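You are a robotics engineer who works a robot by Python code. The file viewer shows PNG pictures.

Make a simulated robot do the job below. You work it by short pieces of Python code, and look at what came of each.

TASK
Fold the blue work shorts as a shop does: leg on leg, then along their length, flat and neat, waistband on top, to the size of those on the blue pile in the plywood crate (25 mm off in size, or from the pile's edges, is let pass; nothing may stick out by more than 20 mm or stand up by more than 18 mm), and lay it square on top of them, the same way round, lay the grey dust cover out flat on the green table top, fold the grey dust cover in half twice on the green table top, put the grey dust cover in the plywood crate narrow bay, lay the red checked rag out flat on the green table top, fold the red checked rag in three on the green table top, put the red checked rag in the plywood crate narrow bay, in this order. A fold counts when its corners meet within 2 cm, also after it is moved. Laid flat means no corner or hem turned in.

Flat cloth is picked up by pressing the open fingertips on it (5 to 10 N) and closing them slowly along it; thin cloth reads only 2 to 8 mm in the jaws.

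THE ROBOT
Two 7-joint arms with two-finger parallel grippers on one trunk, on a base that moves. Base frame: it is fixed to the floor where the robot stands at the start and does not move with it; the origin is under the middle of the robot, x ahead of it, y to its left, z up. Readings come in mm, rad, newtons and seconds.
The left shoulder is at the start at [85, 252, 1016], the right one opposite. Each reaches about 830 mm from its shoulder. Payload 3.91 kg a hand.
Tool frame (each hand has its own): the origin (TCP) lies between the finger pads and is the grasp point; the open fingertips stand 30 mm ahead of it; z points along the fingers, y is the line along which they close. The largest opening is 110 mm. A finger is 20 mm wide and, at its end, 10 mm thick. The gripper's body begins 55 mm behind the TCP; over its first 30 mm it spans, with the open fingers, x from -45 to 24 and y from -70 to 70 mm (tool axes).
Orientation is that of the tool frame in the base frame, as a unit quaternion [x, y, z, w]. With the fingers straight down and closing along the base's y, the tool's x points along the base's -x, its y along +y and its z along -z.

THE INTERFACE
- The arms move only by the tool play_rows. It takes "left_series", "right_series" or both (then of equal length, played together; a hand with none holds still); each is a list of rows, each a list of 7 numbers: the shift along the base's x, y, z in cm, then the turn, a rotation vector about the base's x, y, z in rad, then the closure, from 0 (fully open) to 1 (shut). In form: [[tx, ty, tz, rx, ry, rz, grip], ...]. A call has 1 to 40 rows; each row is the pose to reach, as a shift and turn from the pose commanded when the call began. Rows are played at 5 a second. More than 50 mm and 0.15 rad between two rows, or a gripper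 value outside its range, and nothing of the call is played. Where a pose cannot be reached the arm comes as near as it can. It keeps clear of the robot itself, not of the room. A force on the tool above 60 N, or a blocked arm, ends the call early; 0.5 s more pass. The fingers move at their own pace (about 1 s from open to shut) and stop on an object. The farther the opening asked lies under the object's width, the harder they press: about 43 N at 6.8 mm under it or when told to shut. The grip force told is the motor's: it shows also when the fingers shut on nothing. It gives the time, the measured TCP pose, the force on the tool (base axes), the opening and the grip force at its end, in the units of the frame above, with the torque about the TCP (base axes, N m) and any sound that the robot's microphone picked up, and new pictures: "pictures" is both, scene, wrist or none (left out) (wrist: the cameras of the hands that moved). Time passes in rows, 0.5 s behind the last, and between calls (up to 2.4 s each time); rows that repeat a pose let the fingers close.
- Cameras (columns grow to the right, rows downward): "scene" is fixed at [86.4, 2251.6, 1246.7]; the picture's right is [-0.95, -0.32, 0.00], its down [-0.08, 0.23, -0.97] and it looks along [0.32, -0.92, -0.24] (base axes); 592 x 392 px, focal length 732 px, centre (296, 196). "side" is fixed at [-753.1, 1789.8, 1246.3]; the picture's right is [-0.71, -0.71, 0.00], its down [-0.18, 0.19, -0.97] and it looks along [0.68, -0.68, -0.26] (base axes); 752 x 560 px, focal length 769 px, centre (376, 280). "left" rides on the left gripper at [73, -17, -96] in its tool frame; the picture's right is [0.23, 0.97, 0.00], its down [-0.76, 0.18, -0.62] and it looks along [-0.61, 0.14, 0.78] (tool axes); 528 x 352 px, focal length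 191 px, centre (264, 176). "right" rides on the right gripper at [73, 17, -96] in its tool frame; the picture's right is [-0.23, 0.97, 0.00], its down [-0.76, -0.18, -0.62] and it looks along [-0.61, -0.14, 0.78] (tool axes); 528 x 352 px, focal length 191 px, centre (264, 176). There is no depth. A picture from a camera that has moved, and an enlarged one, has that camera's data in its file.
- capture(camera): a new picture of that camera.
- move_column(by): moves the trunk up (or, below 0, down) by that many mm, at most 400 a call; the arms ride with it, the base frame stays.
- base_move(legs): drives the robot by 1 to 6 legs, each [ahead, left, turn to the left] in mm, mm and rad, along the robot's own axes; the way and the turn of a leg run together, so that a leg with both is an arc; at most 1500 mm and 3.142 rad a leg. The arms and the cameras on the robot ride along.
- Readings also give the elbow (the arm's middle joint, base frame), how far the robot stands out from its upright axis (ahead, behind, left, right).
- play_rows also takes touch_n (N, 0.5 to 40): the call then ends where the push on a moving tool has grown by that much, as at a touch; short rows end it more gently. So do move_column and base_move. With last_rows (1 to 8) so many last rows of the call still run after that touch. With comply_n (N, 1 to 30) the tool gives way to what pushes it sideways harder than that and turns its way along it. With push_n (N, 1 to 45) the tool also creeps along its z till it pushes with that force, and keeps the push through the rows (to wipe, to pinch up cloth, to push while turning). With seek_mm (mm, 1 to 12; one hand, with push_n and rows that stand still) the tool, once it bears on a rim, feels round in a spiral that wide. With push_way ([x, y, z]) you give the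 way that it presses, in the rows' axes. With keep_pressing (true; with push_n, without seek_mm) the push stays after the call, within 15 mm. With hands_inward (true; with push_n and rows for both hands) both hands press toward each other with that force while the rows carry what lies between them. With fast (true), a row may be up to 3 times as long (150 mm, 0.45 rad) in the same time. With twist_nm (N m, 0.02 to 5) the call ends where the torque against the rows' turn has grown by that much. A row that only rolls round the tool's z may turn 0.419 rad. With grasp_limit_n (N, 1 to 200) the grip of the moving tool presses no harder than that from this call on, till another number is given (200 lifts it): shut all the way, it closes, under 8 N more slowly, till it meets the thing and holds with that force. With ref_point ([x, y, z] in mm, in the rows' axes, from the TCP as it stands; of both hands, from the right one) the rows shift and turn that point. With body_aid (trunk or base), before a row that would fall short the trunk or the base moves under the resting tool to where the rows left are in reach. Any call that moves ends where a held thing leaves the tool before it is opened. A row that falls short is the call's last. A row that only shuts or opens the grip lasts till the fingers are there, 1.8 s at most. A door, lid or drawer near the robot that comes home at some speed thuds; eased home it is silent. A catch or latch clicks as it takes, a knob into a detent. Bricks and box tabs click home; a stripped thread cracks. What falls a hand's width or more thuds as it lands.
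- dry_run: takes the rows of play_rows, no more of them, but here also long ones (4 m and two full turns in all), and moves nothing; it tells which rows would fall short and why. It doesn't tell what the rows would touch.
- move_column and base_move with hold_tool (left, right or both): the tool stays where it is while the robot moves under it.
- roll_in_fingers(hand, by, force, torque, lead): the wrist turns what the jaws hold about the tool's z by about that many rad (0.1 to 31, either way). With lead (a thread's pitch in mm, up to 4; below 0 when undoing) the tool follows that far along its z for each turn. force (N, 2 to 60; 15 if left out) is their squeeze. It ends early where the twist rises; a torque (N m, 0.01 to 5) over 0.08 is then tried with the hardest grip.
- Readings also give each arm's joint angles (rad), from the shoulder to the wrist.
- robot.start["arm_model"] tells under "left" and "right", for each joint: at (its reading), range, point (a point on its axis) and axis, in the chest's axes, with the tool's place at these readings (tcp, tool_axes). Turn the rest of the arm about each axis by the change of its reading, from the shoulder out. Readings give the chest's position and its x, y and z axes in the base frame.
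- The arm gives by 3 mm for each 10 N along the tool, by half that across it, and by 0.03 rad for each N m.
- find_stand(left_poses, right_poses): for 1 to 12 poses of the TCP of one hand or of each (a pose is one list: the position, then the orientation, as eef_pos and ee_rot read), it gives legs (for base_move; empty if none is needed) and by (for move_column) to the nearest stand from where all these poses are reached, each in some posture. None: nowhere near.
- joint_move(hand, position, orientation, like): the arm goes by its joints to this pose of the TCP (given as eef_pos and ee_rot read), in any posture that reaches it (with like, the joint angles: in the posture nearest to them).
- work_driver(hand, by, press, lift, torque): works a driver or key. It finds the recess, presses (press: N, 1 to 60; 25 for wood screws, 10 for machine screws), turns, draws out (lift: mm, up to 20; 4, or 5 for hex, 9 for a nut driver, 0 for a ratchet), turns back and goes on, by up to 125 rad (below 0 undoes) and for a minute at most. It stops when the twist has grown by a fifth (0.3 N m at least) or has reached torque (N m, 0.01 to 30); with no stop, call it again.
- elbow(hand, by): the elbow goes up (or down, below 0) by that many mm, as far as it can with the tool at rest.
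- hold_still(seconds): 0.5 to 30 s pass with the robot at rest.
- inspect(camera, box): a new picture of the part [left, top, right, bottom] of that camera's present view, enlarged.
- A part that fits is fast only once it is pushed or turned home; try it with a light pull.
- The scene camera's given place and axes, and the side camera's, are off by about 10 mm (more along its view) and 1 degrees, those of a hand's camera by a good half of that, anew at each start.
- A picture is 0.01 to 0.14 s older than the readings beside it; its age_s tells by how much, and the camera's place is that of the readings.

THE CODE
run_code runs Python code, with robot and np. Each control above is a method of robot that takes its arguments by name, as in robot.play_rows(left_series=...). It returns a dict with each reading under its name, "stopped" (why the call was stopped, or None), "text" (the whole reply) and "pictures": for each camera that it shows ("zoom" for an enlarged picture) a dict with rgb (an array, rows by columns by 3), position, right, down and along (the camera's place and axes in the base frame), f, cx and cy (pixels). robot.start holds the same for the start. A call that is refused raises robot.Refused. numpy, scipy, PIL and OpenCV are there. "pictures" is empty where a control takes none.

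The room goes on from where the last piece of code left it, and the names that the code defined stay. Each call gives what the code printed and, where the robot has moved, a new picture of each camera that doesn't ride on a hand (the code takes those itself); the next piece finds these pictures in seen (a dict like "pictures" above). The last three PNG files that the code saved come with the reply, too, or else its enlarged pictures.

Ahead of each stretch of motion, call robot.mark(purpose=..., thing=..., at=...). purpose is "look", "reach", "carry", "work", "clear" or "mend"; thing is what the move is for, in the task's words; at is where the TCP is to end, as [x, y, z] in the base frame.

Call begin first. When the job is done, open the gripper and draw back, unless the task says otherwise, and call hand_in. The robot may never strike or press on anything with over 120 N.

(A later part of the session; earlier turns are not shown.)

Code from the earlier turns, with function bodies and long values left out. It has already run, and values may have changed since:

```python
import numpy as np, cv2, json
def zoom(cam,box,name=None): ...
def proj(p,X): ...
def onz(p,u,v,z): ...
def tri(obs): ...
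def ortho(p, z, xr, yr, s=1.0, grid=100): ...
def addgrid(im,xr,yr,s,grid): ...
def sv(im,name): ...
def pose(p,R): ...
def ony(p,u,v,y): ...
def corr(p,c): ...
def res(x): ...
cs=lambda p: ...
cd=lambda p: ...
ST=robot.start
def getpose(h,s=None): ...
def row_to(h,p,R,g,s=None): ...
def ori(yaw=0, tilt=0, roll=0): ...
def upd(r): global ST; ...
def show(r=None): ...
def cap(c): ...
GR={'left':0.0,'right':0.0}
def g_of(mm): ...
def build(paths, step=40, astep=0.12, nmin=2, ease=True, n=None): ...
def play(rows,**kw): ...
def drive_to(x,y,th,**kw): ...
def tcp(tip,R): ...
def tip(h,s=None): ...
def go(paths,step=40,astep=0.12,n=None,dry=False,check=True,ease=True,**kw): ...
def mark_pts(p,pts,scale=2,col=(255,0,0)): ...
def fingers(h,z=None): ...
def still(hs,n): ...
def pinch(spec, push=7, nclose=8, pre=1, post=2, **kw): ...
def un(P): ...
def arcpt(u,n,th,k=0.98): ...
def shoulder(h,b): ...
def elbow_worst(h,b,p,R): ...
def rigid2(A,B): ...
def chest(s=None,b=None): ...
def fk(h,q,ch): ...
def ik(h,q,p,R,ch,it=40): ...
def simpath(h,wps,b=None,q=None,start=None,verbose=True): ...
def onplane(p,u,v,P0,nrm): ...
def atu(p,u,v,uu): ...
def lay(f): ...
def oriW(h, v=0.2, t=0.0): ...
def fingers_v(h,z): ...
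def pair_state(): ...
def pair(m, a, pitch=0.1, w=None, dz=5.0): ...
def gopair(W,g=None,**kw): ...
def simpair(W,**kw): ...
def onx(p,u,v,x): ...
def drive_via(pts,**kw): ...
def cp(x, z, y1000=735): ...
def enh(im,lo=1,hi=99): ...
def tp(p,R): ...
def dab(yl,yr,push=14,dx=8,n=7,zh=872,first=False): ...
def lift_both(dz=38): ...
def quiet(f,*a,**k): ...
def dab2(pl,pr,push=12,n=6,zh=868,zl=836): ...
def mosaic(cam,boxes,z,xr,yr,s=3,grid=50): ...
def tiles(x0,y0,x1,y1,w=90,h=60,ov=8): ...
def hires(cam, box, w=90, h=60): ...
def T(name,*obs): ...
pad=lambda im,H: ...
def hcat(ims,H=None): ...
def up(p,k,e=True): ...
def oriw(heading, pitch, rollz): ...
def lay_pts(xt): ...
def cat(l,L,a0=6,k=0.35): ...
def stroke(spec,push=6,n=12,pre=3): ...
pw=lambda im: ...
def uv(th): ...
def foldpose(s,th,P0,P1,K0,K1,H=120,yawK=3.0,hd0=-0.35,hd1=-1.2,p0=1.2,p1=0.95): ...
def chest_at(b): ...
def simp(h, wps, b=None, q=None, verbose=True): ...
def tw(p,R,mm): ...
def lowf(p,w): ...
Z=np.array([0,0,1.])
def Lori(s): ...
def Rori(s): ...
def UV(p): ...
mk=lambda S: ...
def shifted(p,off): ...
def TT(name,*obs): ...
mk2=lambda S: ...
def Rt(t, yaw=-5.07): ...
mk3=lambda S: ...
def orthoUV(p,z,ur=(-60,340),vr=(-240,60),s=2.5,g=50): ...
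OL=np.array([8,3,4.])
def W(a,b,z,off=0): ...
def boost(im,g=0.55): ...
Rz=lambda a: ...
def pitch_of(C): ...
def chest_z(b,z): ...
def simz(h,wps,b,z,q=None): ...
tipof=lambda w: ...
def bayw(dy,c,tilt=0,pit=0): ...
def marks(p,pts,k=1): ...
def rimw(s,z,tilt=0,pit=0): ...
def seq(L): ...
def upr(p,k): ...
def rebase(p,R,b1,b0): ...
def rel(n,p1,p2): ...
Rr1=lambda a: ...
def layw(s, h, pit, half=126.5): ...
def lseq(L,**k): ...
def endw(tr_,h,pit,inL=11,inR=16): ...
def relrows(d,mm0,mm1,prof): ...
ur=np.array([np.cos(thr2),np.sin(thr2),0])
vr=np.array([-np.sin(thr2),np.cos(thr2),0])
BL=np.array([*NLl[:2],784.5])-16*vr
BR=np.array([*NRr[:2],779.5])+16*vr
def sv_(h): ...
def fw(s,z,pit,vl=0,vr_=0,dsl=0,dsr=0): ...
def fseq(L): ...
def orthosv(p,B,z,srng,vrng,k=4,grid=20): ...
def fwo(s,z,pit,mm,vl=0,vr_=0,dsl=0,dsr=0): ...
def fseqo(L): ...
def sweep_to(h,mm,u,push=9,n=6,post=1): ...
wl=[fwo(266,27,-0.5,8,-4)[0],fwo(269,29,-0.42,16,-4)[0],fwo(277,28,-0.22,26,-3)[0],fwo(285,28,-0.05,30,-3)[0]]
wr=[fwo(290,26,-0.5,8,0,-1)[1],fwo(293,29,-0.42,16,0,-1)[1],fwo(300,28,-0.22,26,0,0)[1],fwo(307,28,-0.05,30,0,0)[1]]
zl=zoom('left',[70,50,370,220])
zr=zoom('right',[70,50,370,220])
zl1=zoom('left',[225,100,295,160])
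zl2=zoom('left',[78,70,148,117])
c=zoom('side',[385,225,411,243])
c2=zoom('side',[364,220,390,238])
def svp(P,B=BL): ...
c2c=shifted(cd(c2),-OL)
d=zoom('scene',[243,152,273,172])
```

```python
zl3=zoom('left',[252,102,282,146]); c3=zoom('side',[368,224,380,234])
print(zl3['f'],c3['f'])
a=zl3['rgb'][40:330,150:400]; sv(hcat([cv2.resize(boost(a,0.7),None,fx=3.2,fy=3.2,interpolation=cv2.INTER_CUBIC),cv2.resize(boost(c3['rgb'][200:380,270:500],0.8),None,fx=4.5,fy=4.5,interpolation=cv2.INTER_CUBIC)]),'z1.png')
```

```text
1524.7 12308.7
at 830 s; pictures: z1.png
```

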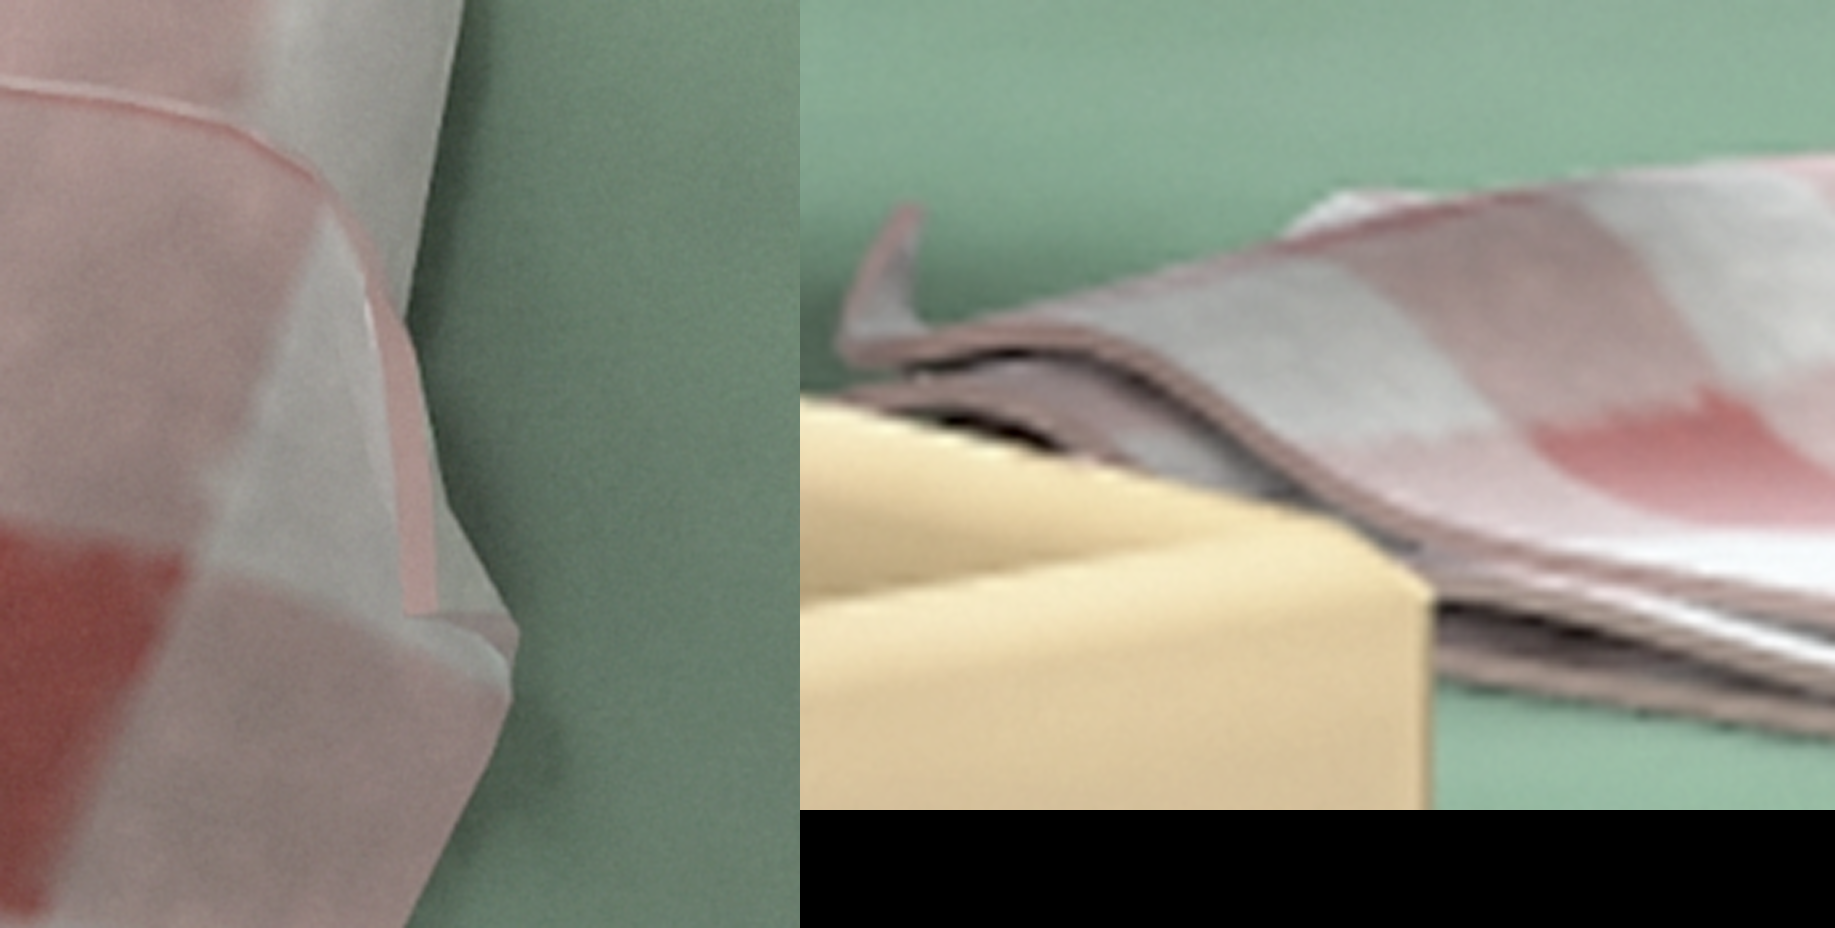

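View /workdir/runs/start0/z1.png

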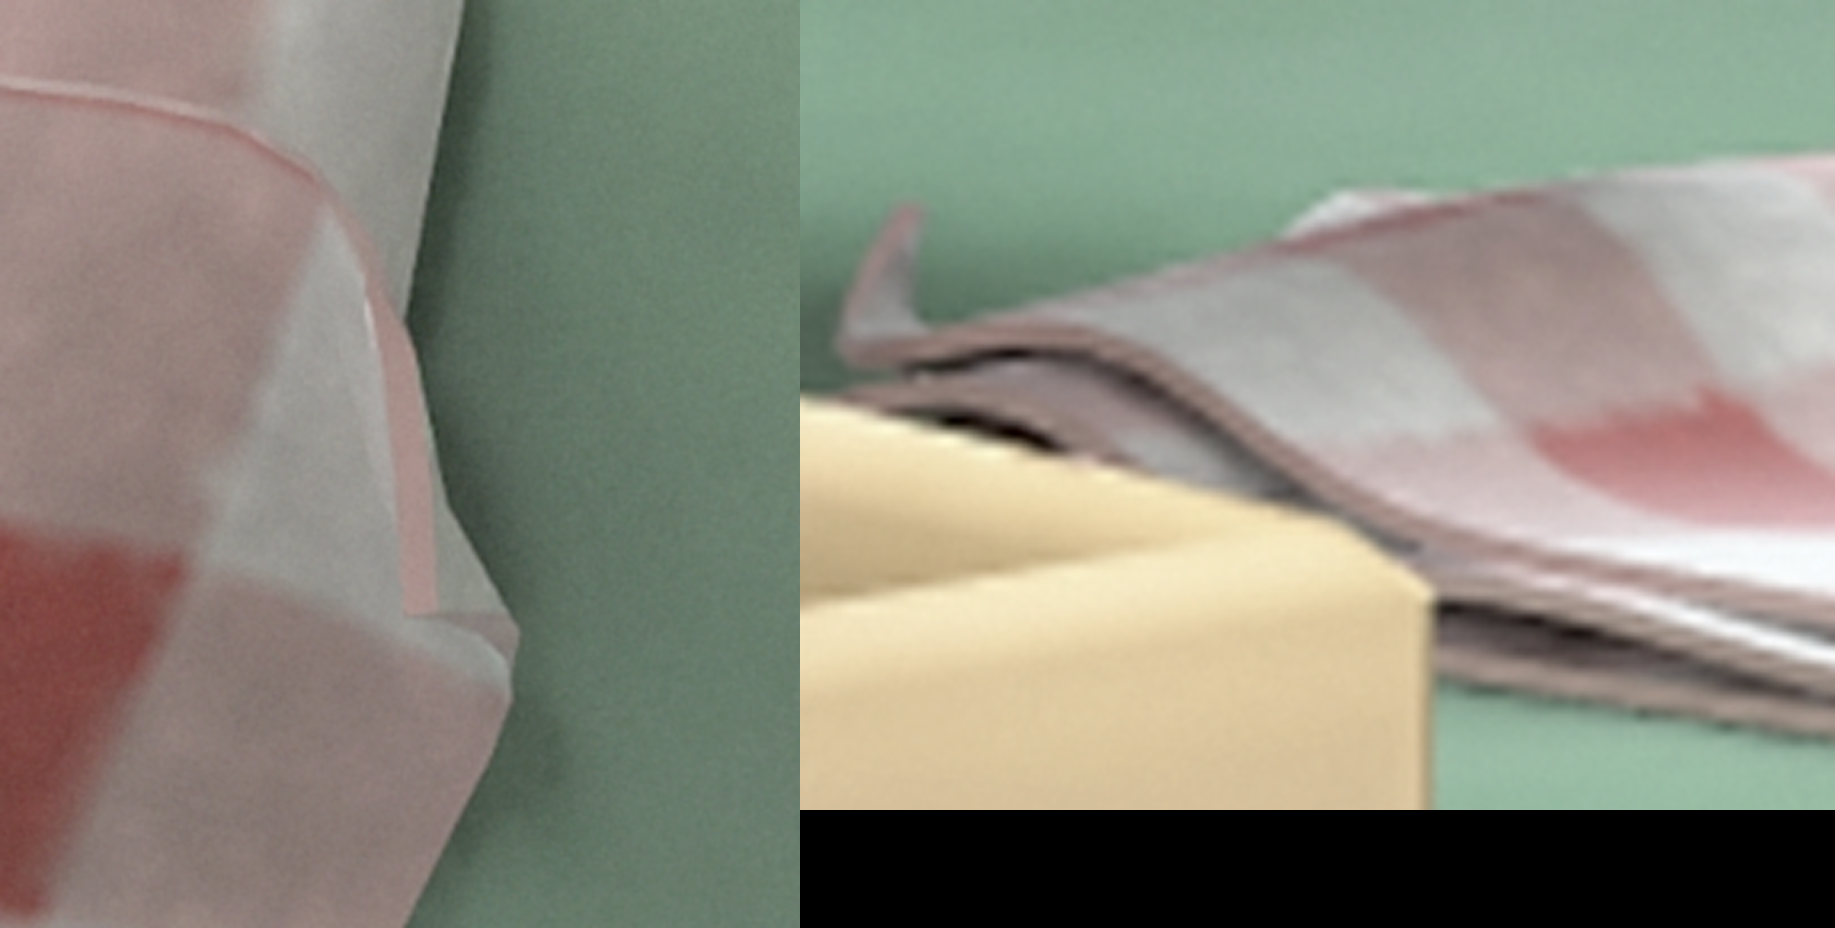

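```python
robot.mark(purpose='mend',thing='red checked rag',at=[float(x) for x in fw(311,4,0,8)[0][0]])
wl=[fwo(295,18,-0.01,31,-7)[0],fwo(297,7.5,0,31,-7)[0],fwo(303,6,0,31,0)[0],fwo(310,3.5,0,31,8)[0],fwo(314,2.5,0,31,12)[0]]
r=go({'left':wl},n=11,ease=False)
print(sv_('left'))
zl3=zoom('left',[215,95,300,165]); c3=zoom('side',[360,215,400,245])
sv(hcat([upr(zl3,1.6),upr(c3,1)]),'z1.png')
```

```text
stopped: None | base [447.4, -63.8, 0.104] chest [480.0, -59.4, 1189.6] out [600.0, 280.0, 440.0, 420.0]
left [974.2, 141.2, 816.4] z [ 0.  0. -1.] y [1.   0.09 0.  ] F [-0.3, -0.5, 0.8] open 31.0 gf 0.3 elb [758.9, 343.0, 1095.8] q [ 1.68  0.46 -1.69  1.37  1.37 -1.3  -0.63]
right [987.1, -121.5, 837.4] z [-0.05  0.   -1.  ] y [ 0.99  0.09 -0.05] F [0.0, -0.1, 0.2] open 29.9 gf 0.0 elb [850.0, -369.2, 1138.0] q [ 1.84  0.37 -1.88  1.38 -1.56  1.23 -0.54]
[314.074  12.285   1.9  ]
at 832 s; pictures: scene, side, z1.png
```

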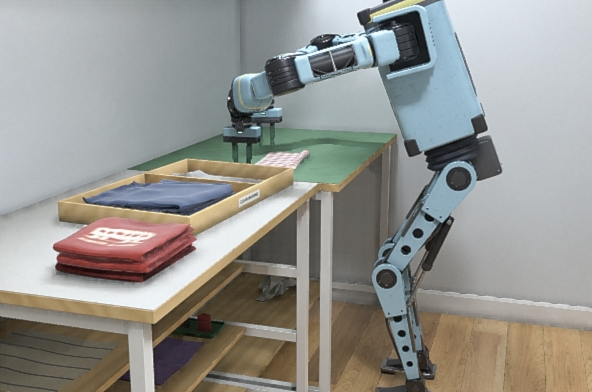

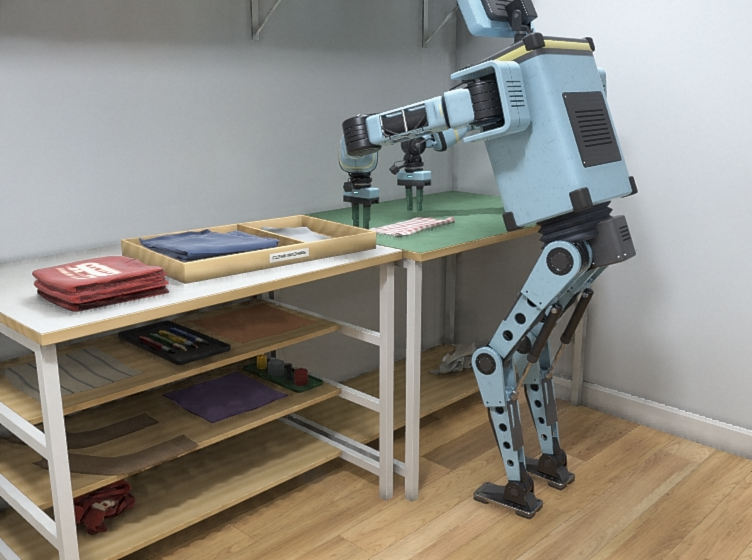

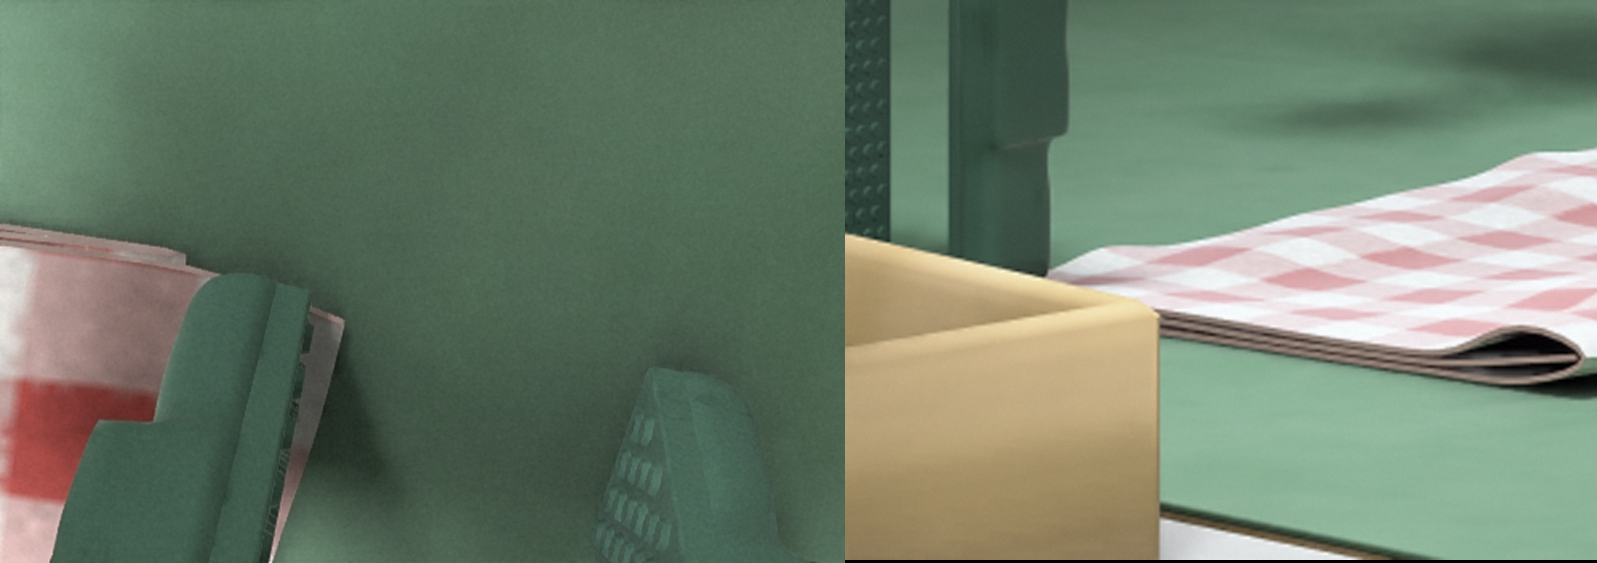

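```python
robot.mark(purpose='mend',thing='red checked rag',at=[float(x) for x in fw(206,4,0,8)[0][0]])
wl=[fwo(312,16,0,31,11)[0],fwo(285,26,0,28,9)[0],fwo(240,22,0,22,6)[0],fwo(220,12,0,20,5)[0],fwo(219,5,0,20,5)[0]]
r=go({'left':wl},step=22)
zl=zoom('left',[130,60,430,220]); o1=orthosv(zl,BL,5,(120,330),(-30,45))
r=stroke({'left':-16*ur+3*vr},push=3,n=6,pre=2)
print(sv_('left'))
zl=zoom('left',[130,60,430,220]); c3=zoom('side',[365,212,425,250])
sv(np.vstack([o1,orthosv(zl,BL,5,(120,330),(-30,45))]),'o.png'); sv(upr(c3,1.3),'z1.png')
```

```text
stopped: None | base [447.4, -63.8, 0.104] chest [480.0, -59.3, 1190.0] out [600.0, 280.0, 480.0, 420.0]
left [879.8, 125.6, 819.0] z [ 0. -0. -1.] y [ 1.    0.09 -0.  ] F [-0.3, -0.4, 0.2] open 22.0 gf 0.1 elb [733.1, 383.9, 1094.1] q [ 1.66  0.6  -1.73  1.79  1.26 -1.32 -0.33]
right [987.2, -121.4, 837.4] z [-0.05  0.   -1.  ] y [ 0.99  0.09 -0.05] F [0.1, 0.0, 0.2] open 29.9 gf 0.1 elb [850.0, -369.2, 1138.0] q [ 1.84  0.37 -1.88  1.38 -1.56  1.23 -0.54]
stopped: None | base [447.4, -63.8, 0.104] chest [479.9, -59.4, 1190.0] out [600.0, 280.0, 490.0, 420.0]
left [864.3, 126.6, 817.0] z [ 0. -0. -1.] y [1.   0.09 0.  ] F [1.4, -1.2, 3.0] open 19.8 gf 0.0 elb [726.9, 389.9, 1092.0] q [ 1.65  0.62 -1.73  1.85  1.23 -1.32 -0.29]
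right [987.1, -121.5, 837.4] z [-0.05  0.   -1.  ] y [ 0.99  0.09 -0.05] F [0.1, -0.1, 0.2] open 29.9 gf 0.1 elb [850.0, -369.2, 1138.0] q [ 1.84  0.37 -1.88  1.38 -1.56  1.23 -0.54]
[203.384   7.449   2.5  ]
at 836 s; pictures: scene, side, o.png, z1.png
```

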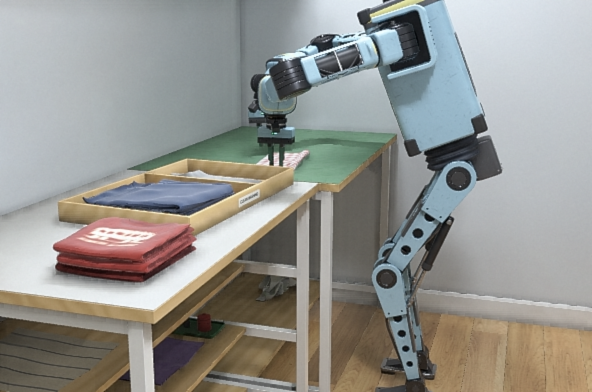

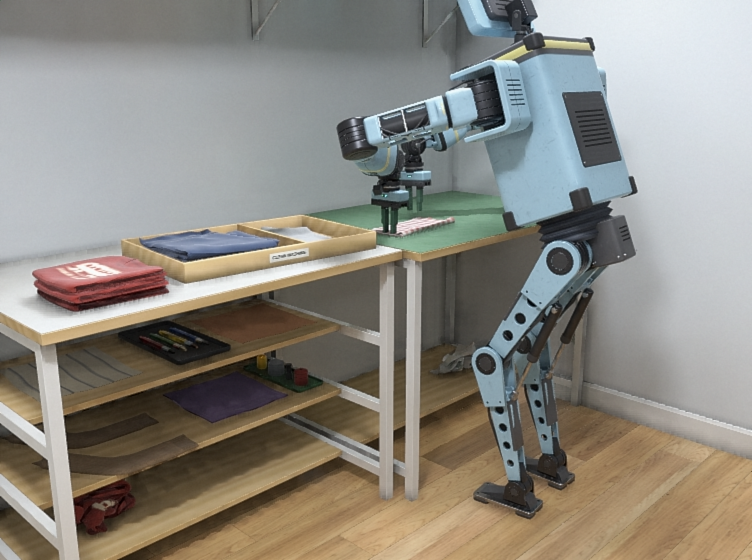

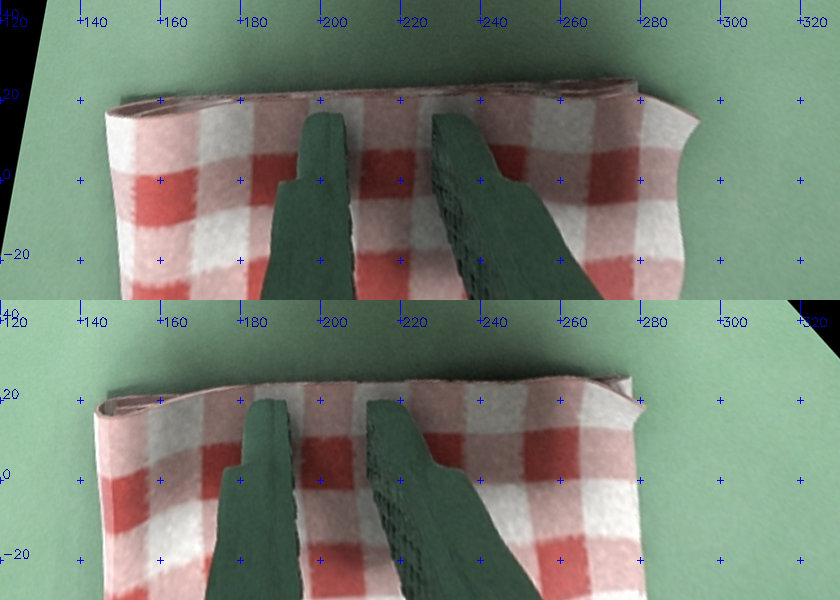

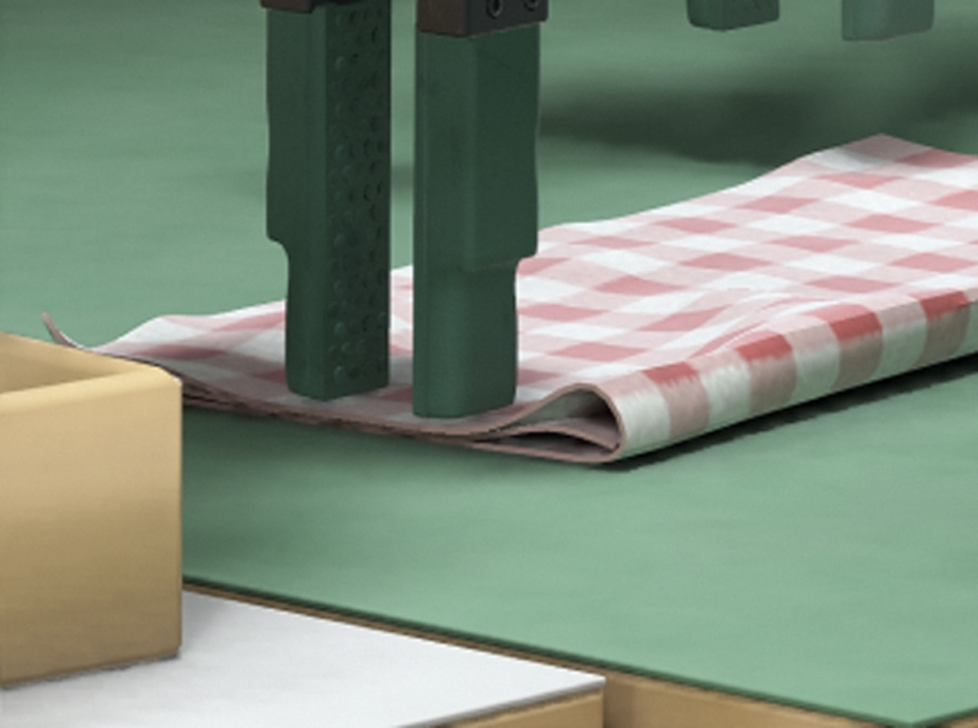

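```python
p0=sv_('left')
robot.mark(purpose='clear',thing='red checked rag',at=[float(x) for x in fw(275,32,-0.05,8)[0][0]])
wl=[fwo(p0[0]-3.5,p0[2],0,20,7.5)[0],fwo(p0[0]-3.5,14,0,20,7.5)[0],fwo(225,32,-0.01,26,8)[0],fwo(276,34,-0.06,38,9)[0]]
r=go({'left':wl},step=14)
print(sv_('left'))
zl=zoom('left',[80,50,380,220]); zr=zoom('right',[70,50,370,220]); c3=zoom('side',[360,205,460,250])
sv(np.vstack([orthosv(zl,BL,6,(120,330),(-50,45)),orthosv(zr,BR,6,(120,330),(-40,55))]),'o.png'); sv(upr(c3,1.5),'z1.png')
zl3=zoom('left',[225,85,305,145]); zr3=zoom('right',[195,95,275,165]); sv(hcat([upr(zl3,1.5),upr(zr3,1.5)]),'z2.png')
```

```text
stopped: None | base [447.4, -63.8, 0.106] chest [480.0, -59.4, 1190.0] out [600.0, 280.0, 460.0, 420.0]
left [938.2, 135.0, 847.4] z [-0.06 -0.01 -1.  ] y [ 0.99  0.09 -0.06] F [0.2, -0.4, 0.3] open 37.8 gf 0.0 elb [750.1, 362.1, 1105.0] q [ 1.7   0.52 -1.65  1.54  1.41 -1.4  -0.54]
right [987.2, -121.4, 837.5] z [-0.05  0.   -1.  ] y [ 0.99  0.09 -0.05] F [0.1, -0.1, 0.2] open 29.9 gf 0.1 elb [850.0, -369.2, 1138.0] q [ 1.84  0.37 -1.88  1.38 -1.56  1.23 -0.54]
[275.787   9.173  32.956]
at 838 s; pictures: scene, side, o.png, z1.png, z2.png
```

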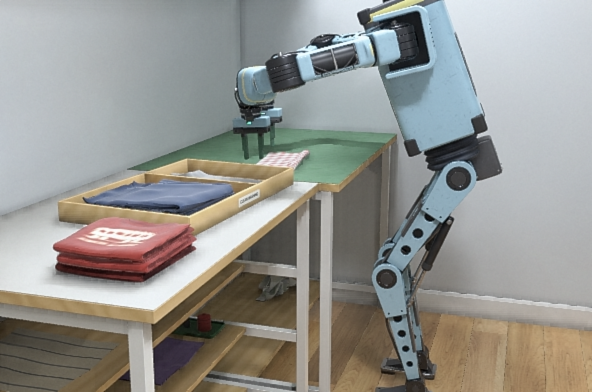

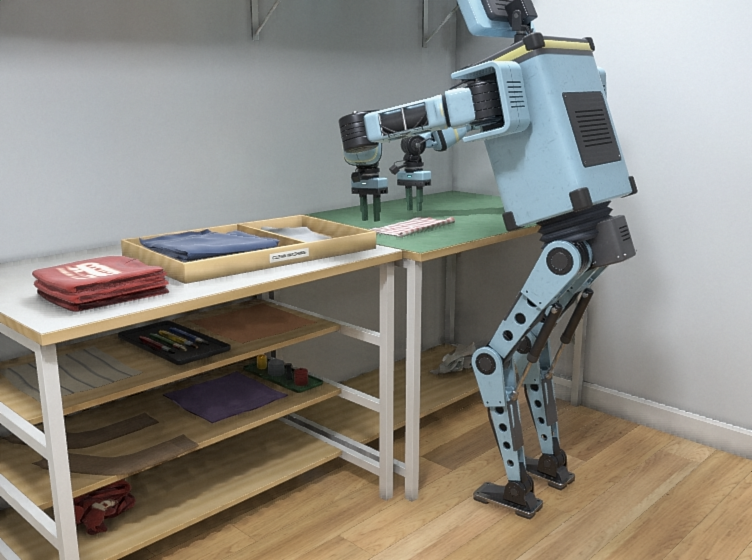

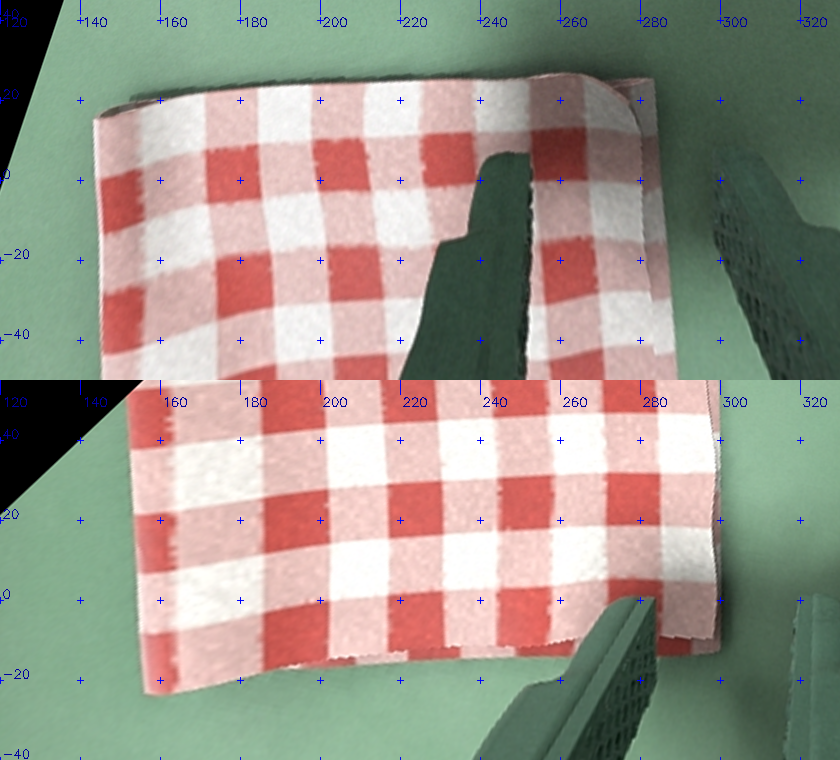

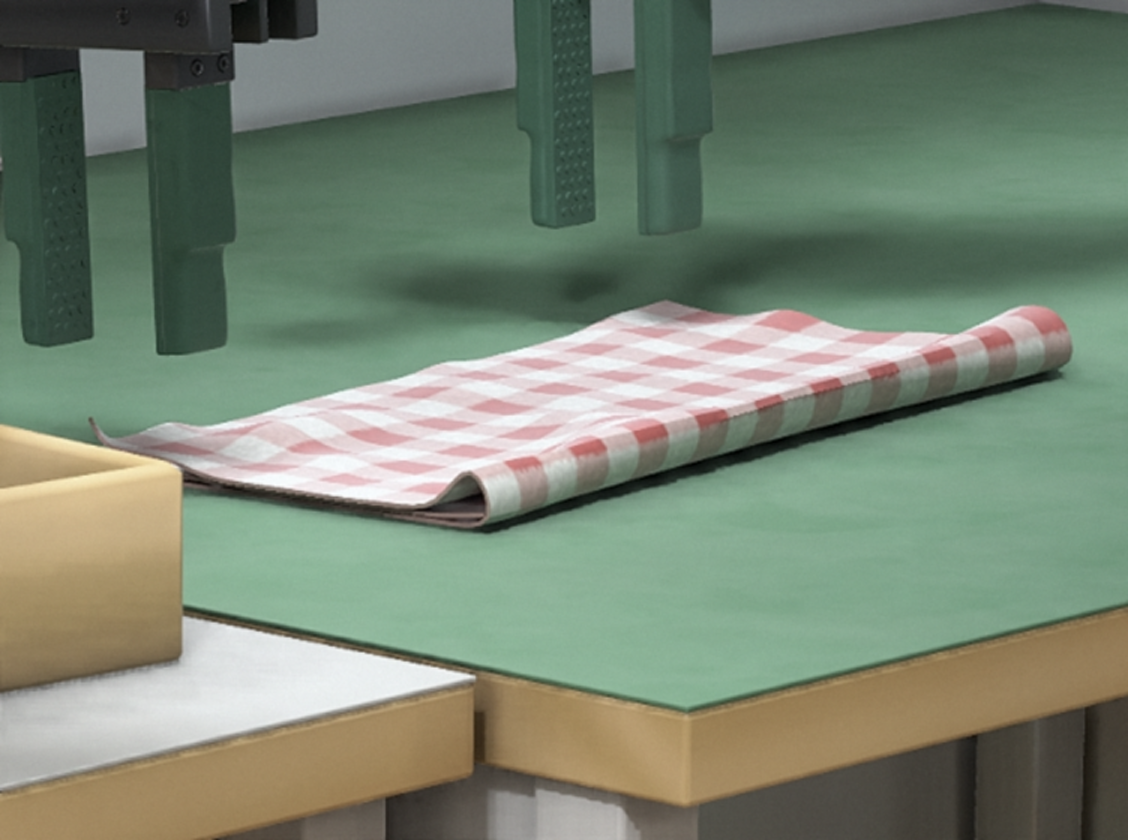

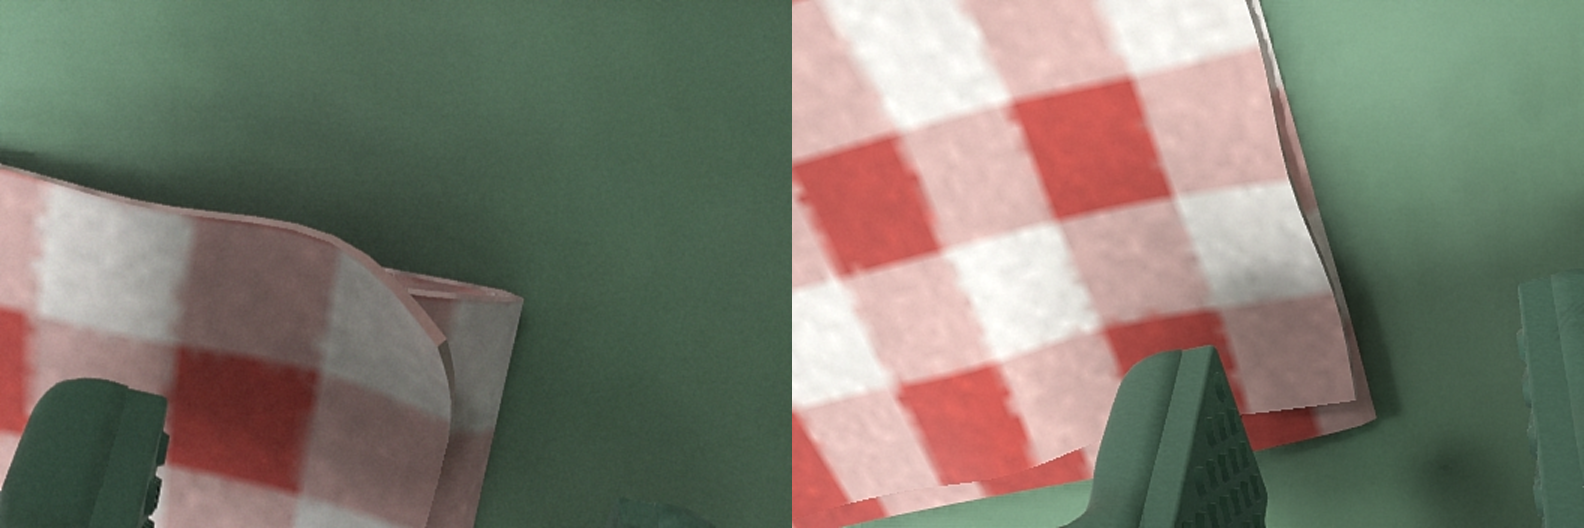

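```python
hR=0.135; hL=0.165
uR=np.array([np.cos(hR),np.sin(hR),0]); uL=np.array([np.cos(hL),np.sin(hL),0])
RRc=oriw(hR,-0.085,hR-1.57); RLc=oriw(hL,-0.085,hL-1.57)
gR=BR+291.5*ur+7*vr
robot.mark(purpose='reach',thing='red checked rag',at=[float(x) for x in tcp(gR-14*uR+2*Z,RRc)])
r=go({'right':[tw(gR+18*Z,RRc,34),tw(gR+3*Z,RRc,34)]},n=5)
m0=np.array(ST['right_moment']); f0=np.array(ST['right_force'])
r=play({'right_series':[[0,0,0,0,0,0,GR['right']]]*3},push_n=8,push_way=[0,0,-1]); show()
dm=np.array(ST['right_moment'])-m0; df=np.array(ST['right_force'])-f0
print(sv_('right'),dm,df,'x of load',(-dm[1]*1000-30*df[0])/df[2])
zr3=zoom('right',[205,95,315,175]); c3=zoom('side',[395,200,440,232]); sv(hcat([upr(zr3,1.6),upr(c3,1)]),'z1.png')
```

```text
stopped: None | base [447.4, -63.8, 0.104] chest [480.0, -59.3, 1190.0] out [590.0, 280.0, 460.0, 420.0]
left [937.8, 135.1, 847.2] z [-0.06 -0.01 -1.  ] y [ 0.99  0.09 -0.06] F [0.1, -0.4, 0.2] open 37.8 gf 0.0 elb [750.1, 362.1, 1105.0] q [ 1.7   0.52 -1.65  1.54  1.41 -1.4  -0.54]
right [972.3, -116.0, 811.8] z [-0.08 -0.01 -1.  ] y [ 0.99  0.13 -0.08] F [-0.1, -0.2, 0.3] open 32.8 gf 0.1 elb [849.2, -361.2, 1123.1] q [ 1.8   0.34 -1.9   1.37 -1.57  1.22 -0.57]
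stopped: None | base [447.4, -63.8, 0.104] chest [478.8, -59.3, 1190.3] out [590.0, 280.0, 460.0, 410.0]
left [936.8, 135.1, 847.3] z [-0.06 -0.01 -1.  ] y [ 0.99  0.09 -0.06] F [0.1, -0.3, 0.3] open 37.8 gf 0.0 elb [750.1, 362.1, 1105.0] q [ 1.7   0.52 -1.65  1.54  1.41 -1.4  -0.54]
right [972.2, -115.9, 809.9] z [-0.08 -0.01 -1.  ] y [ 0.99  0.13 -0.08] F [-2.0, -2.1, 9.7] open 32.8 gf 0.0 elb [847.9, -360.1, 1122.1] q [ 1.79  0.34 -1.9   1.36 -1.57  1.21 -0.57]
[292.098   6.571   0.492] [-0.04 -0.03 -0.02] [-1.9 -1.9  9.4] x of load 9.255319148936172
at 840 s; pictures: scene, side, z1.png
```

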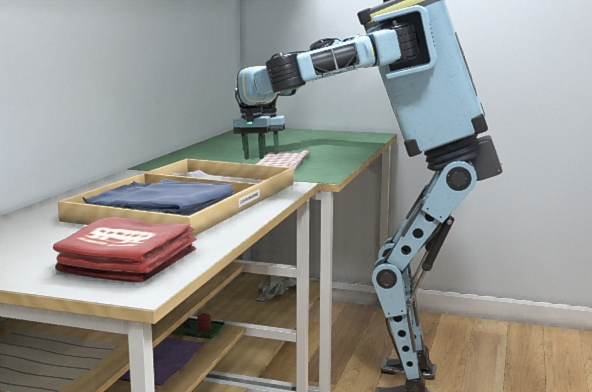

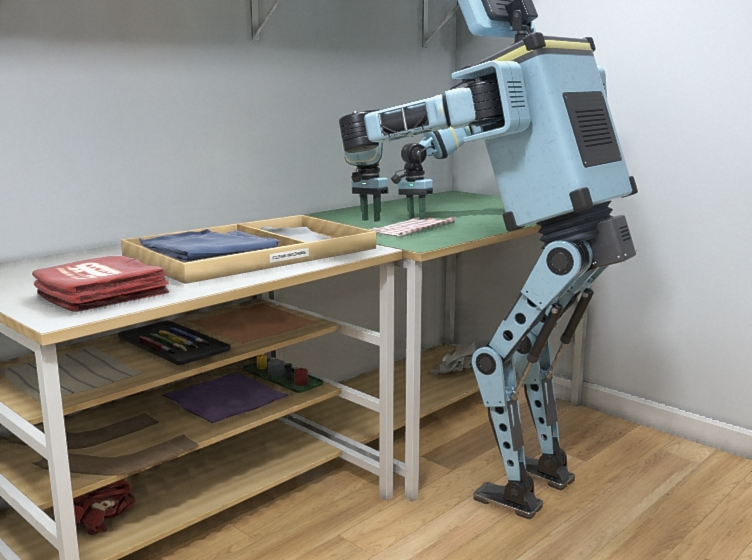

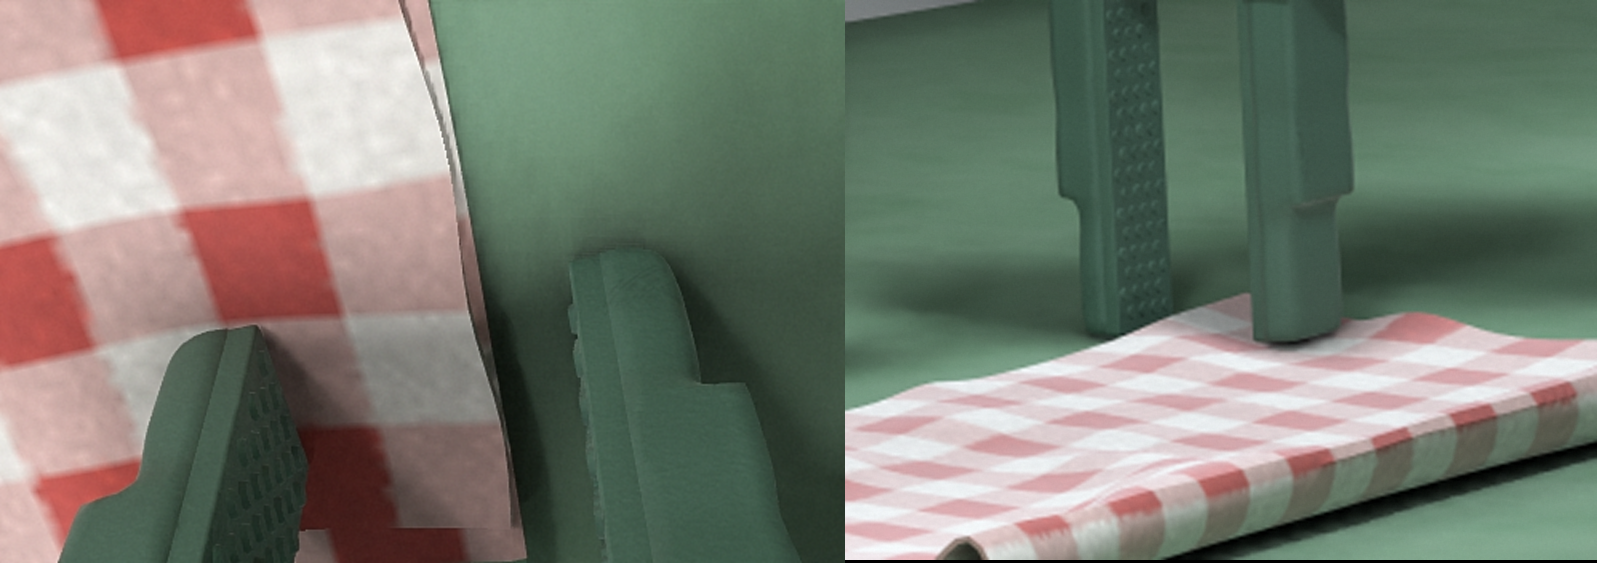

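```python
r=pinch({'right':-13.5*uR},push=8,nclose=10,pre=1,post=2,push_way=[0,0,-1])
print(sv_('right'))
zr3=zoom('right',[205,85,325,175]); c3=zoom('side',[360,200,440,245]); zl3=zoom('left',[215,85,315,175])
sv(hcat([upr(zl3,1.5),upr(zr3,1.5)]),'z1.png'); sv(upr(c3,1.5),'z2.png')
```

```text
stopped: None | base [447.4, -63.8, 0.106] chest [479.4, -59.0, 1190.1] out [570.0, 280.0, 460.0, 420.0]
left [937.3, 135.4, 847.3] z [-0.06 -0.01 -1.  ] y [ 0.99  0.09 -0.06] F [0.1, -0.3, -0.1] open 37.8 gf 0.0 elb [750.1, 362.1, 1105.0] q [ 1.7   0.52 -1.65  1.54  1.41 -1.4  -0.54]
right [959.9, -116.4, 810.6] z [-0.08 -0.01 -1.  ] y [ 0.99  0.13 -0.08] F [2.6, 0.9, 7.6] open 1.8 gf 17.2 elb [847.8, -367.1, 1123.1] q [ 1.8   0.36 -1.9   1.43 -1.59  1.21 -0.52]
[279.762   7.222   1.195]
at 843 s; pictures: scene, side, z1.png, z2.png
```

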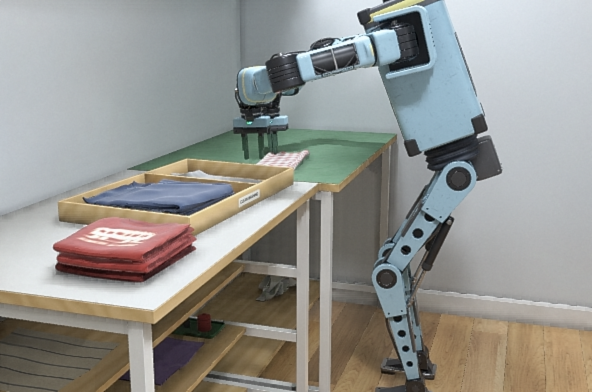

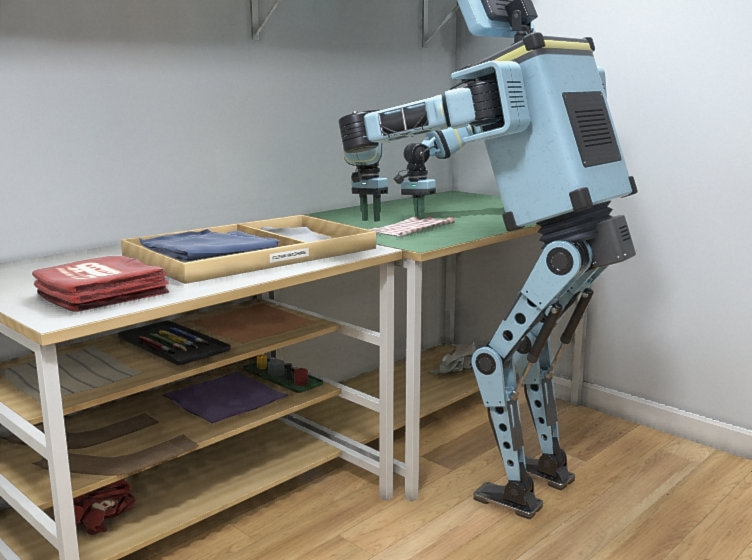

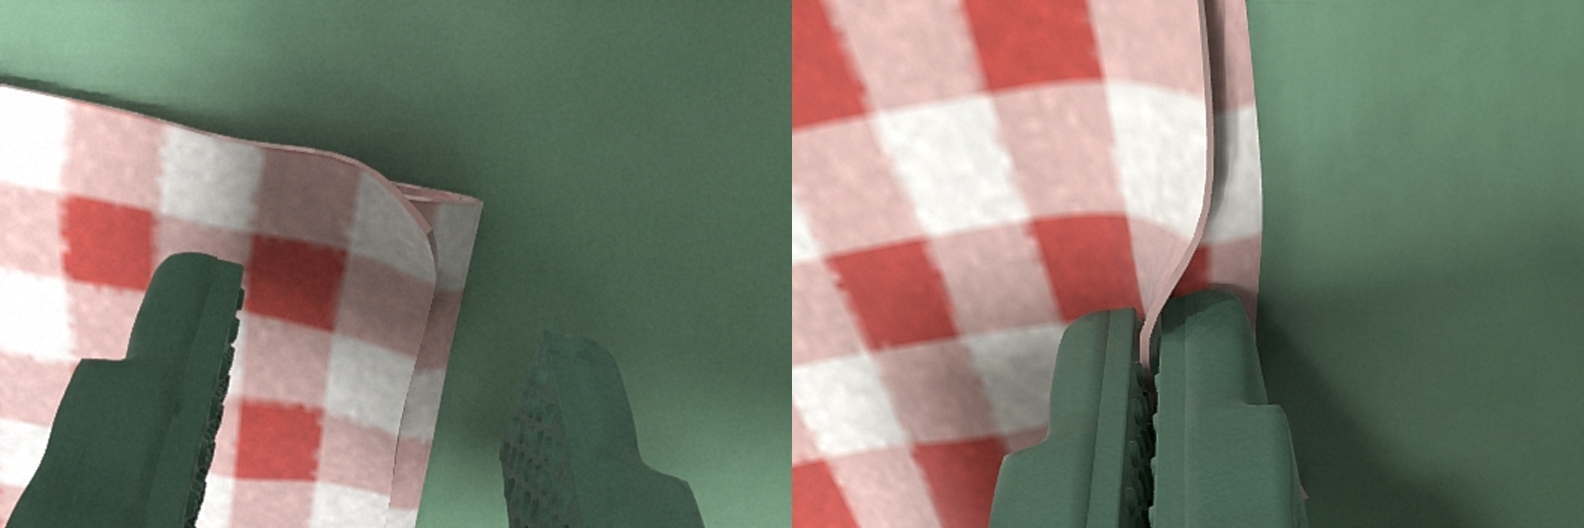

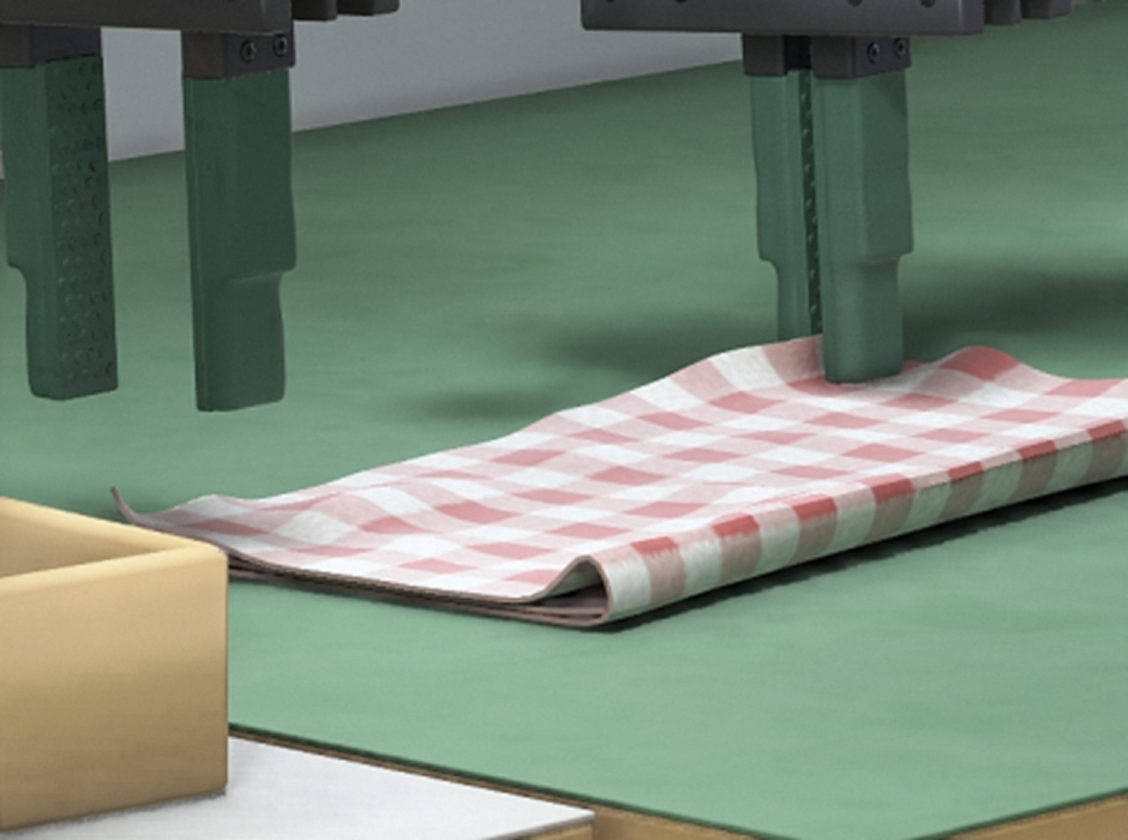

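```python
t0=tip('right').copy()
robot.mark(purpose='mend',thing='red checked rag',at=[float(x) for x in tcp(t0+11*uR+14*Z,RRc)])
r=go({'right':[tw(t0+2*uR+6*Z,RRc,6),tw(t0+9*uR+10*Z,RRc,22),tw(t0+13*uR+16*Z,RRc,36),tw(t0+13*uR+16*Z,RRc,36)]},n=6,ease=False)
print(sv_('right'))
zr3=zoom('right',[195,85,325,175]); c3=zoom('side',[360,200,440,245]); zr=zoom('right',[70,50,370,220])
sv(upr(zr3,1.5),'z1.png'); sv(upr(c3,1.5),'z2.png'); sv(orthosv(zr,BR,4,(120,330),(-40,55)),'o.png')
```

```text
stopped: None | base [447.4, -63.8, 0.104] chest [479.7, -59.2, 1190.1] out [590.0, 280.0, 460.0, 420.0]
left [937.6, 135.1, 847.5] z [-0.06 -0.01 -1.  ] y [ 0.99  0.09 -0.06] F [0.0, -0.1, 0.0] open 37.8 gf 0.0 elb [749.9, 362.9, 1105.0] q [ 1.7   0.52 -1.65  1.54  1.41 -1.4  -0.54]
right [971.3, -115.5, 822.8] z [-0.09 -0.02 -1.  ] y [ 0.99  0.13 -0.09] F [-0.1, -0.2, -0.1] open 35.6 gf 0.0 elb [849.0, -361.8, 1128.1] q [ 1.81  0.35 -1.88  1.38 -1.56  1.24 -0.57]
[290.812   6.974  13.428]
at 845 s; pictures: scene, side, z1.png, z2.png, o.png
```

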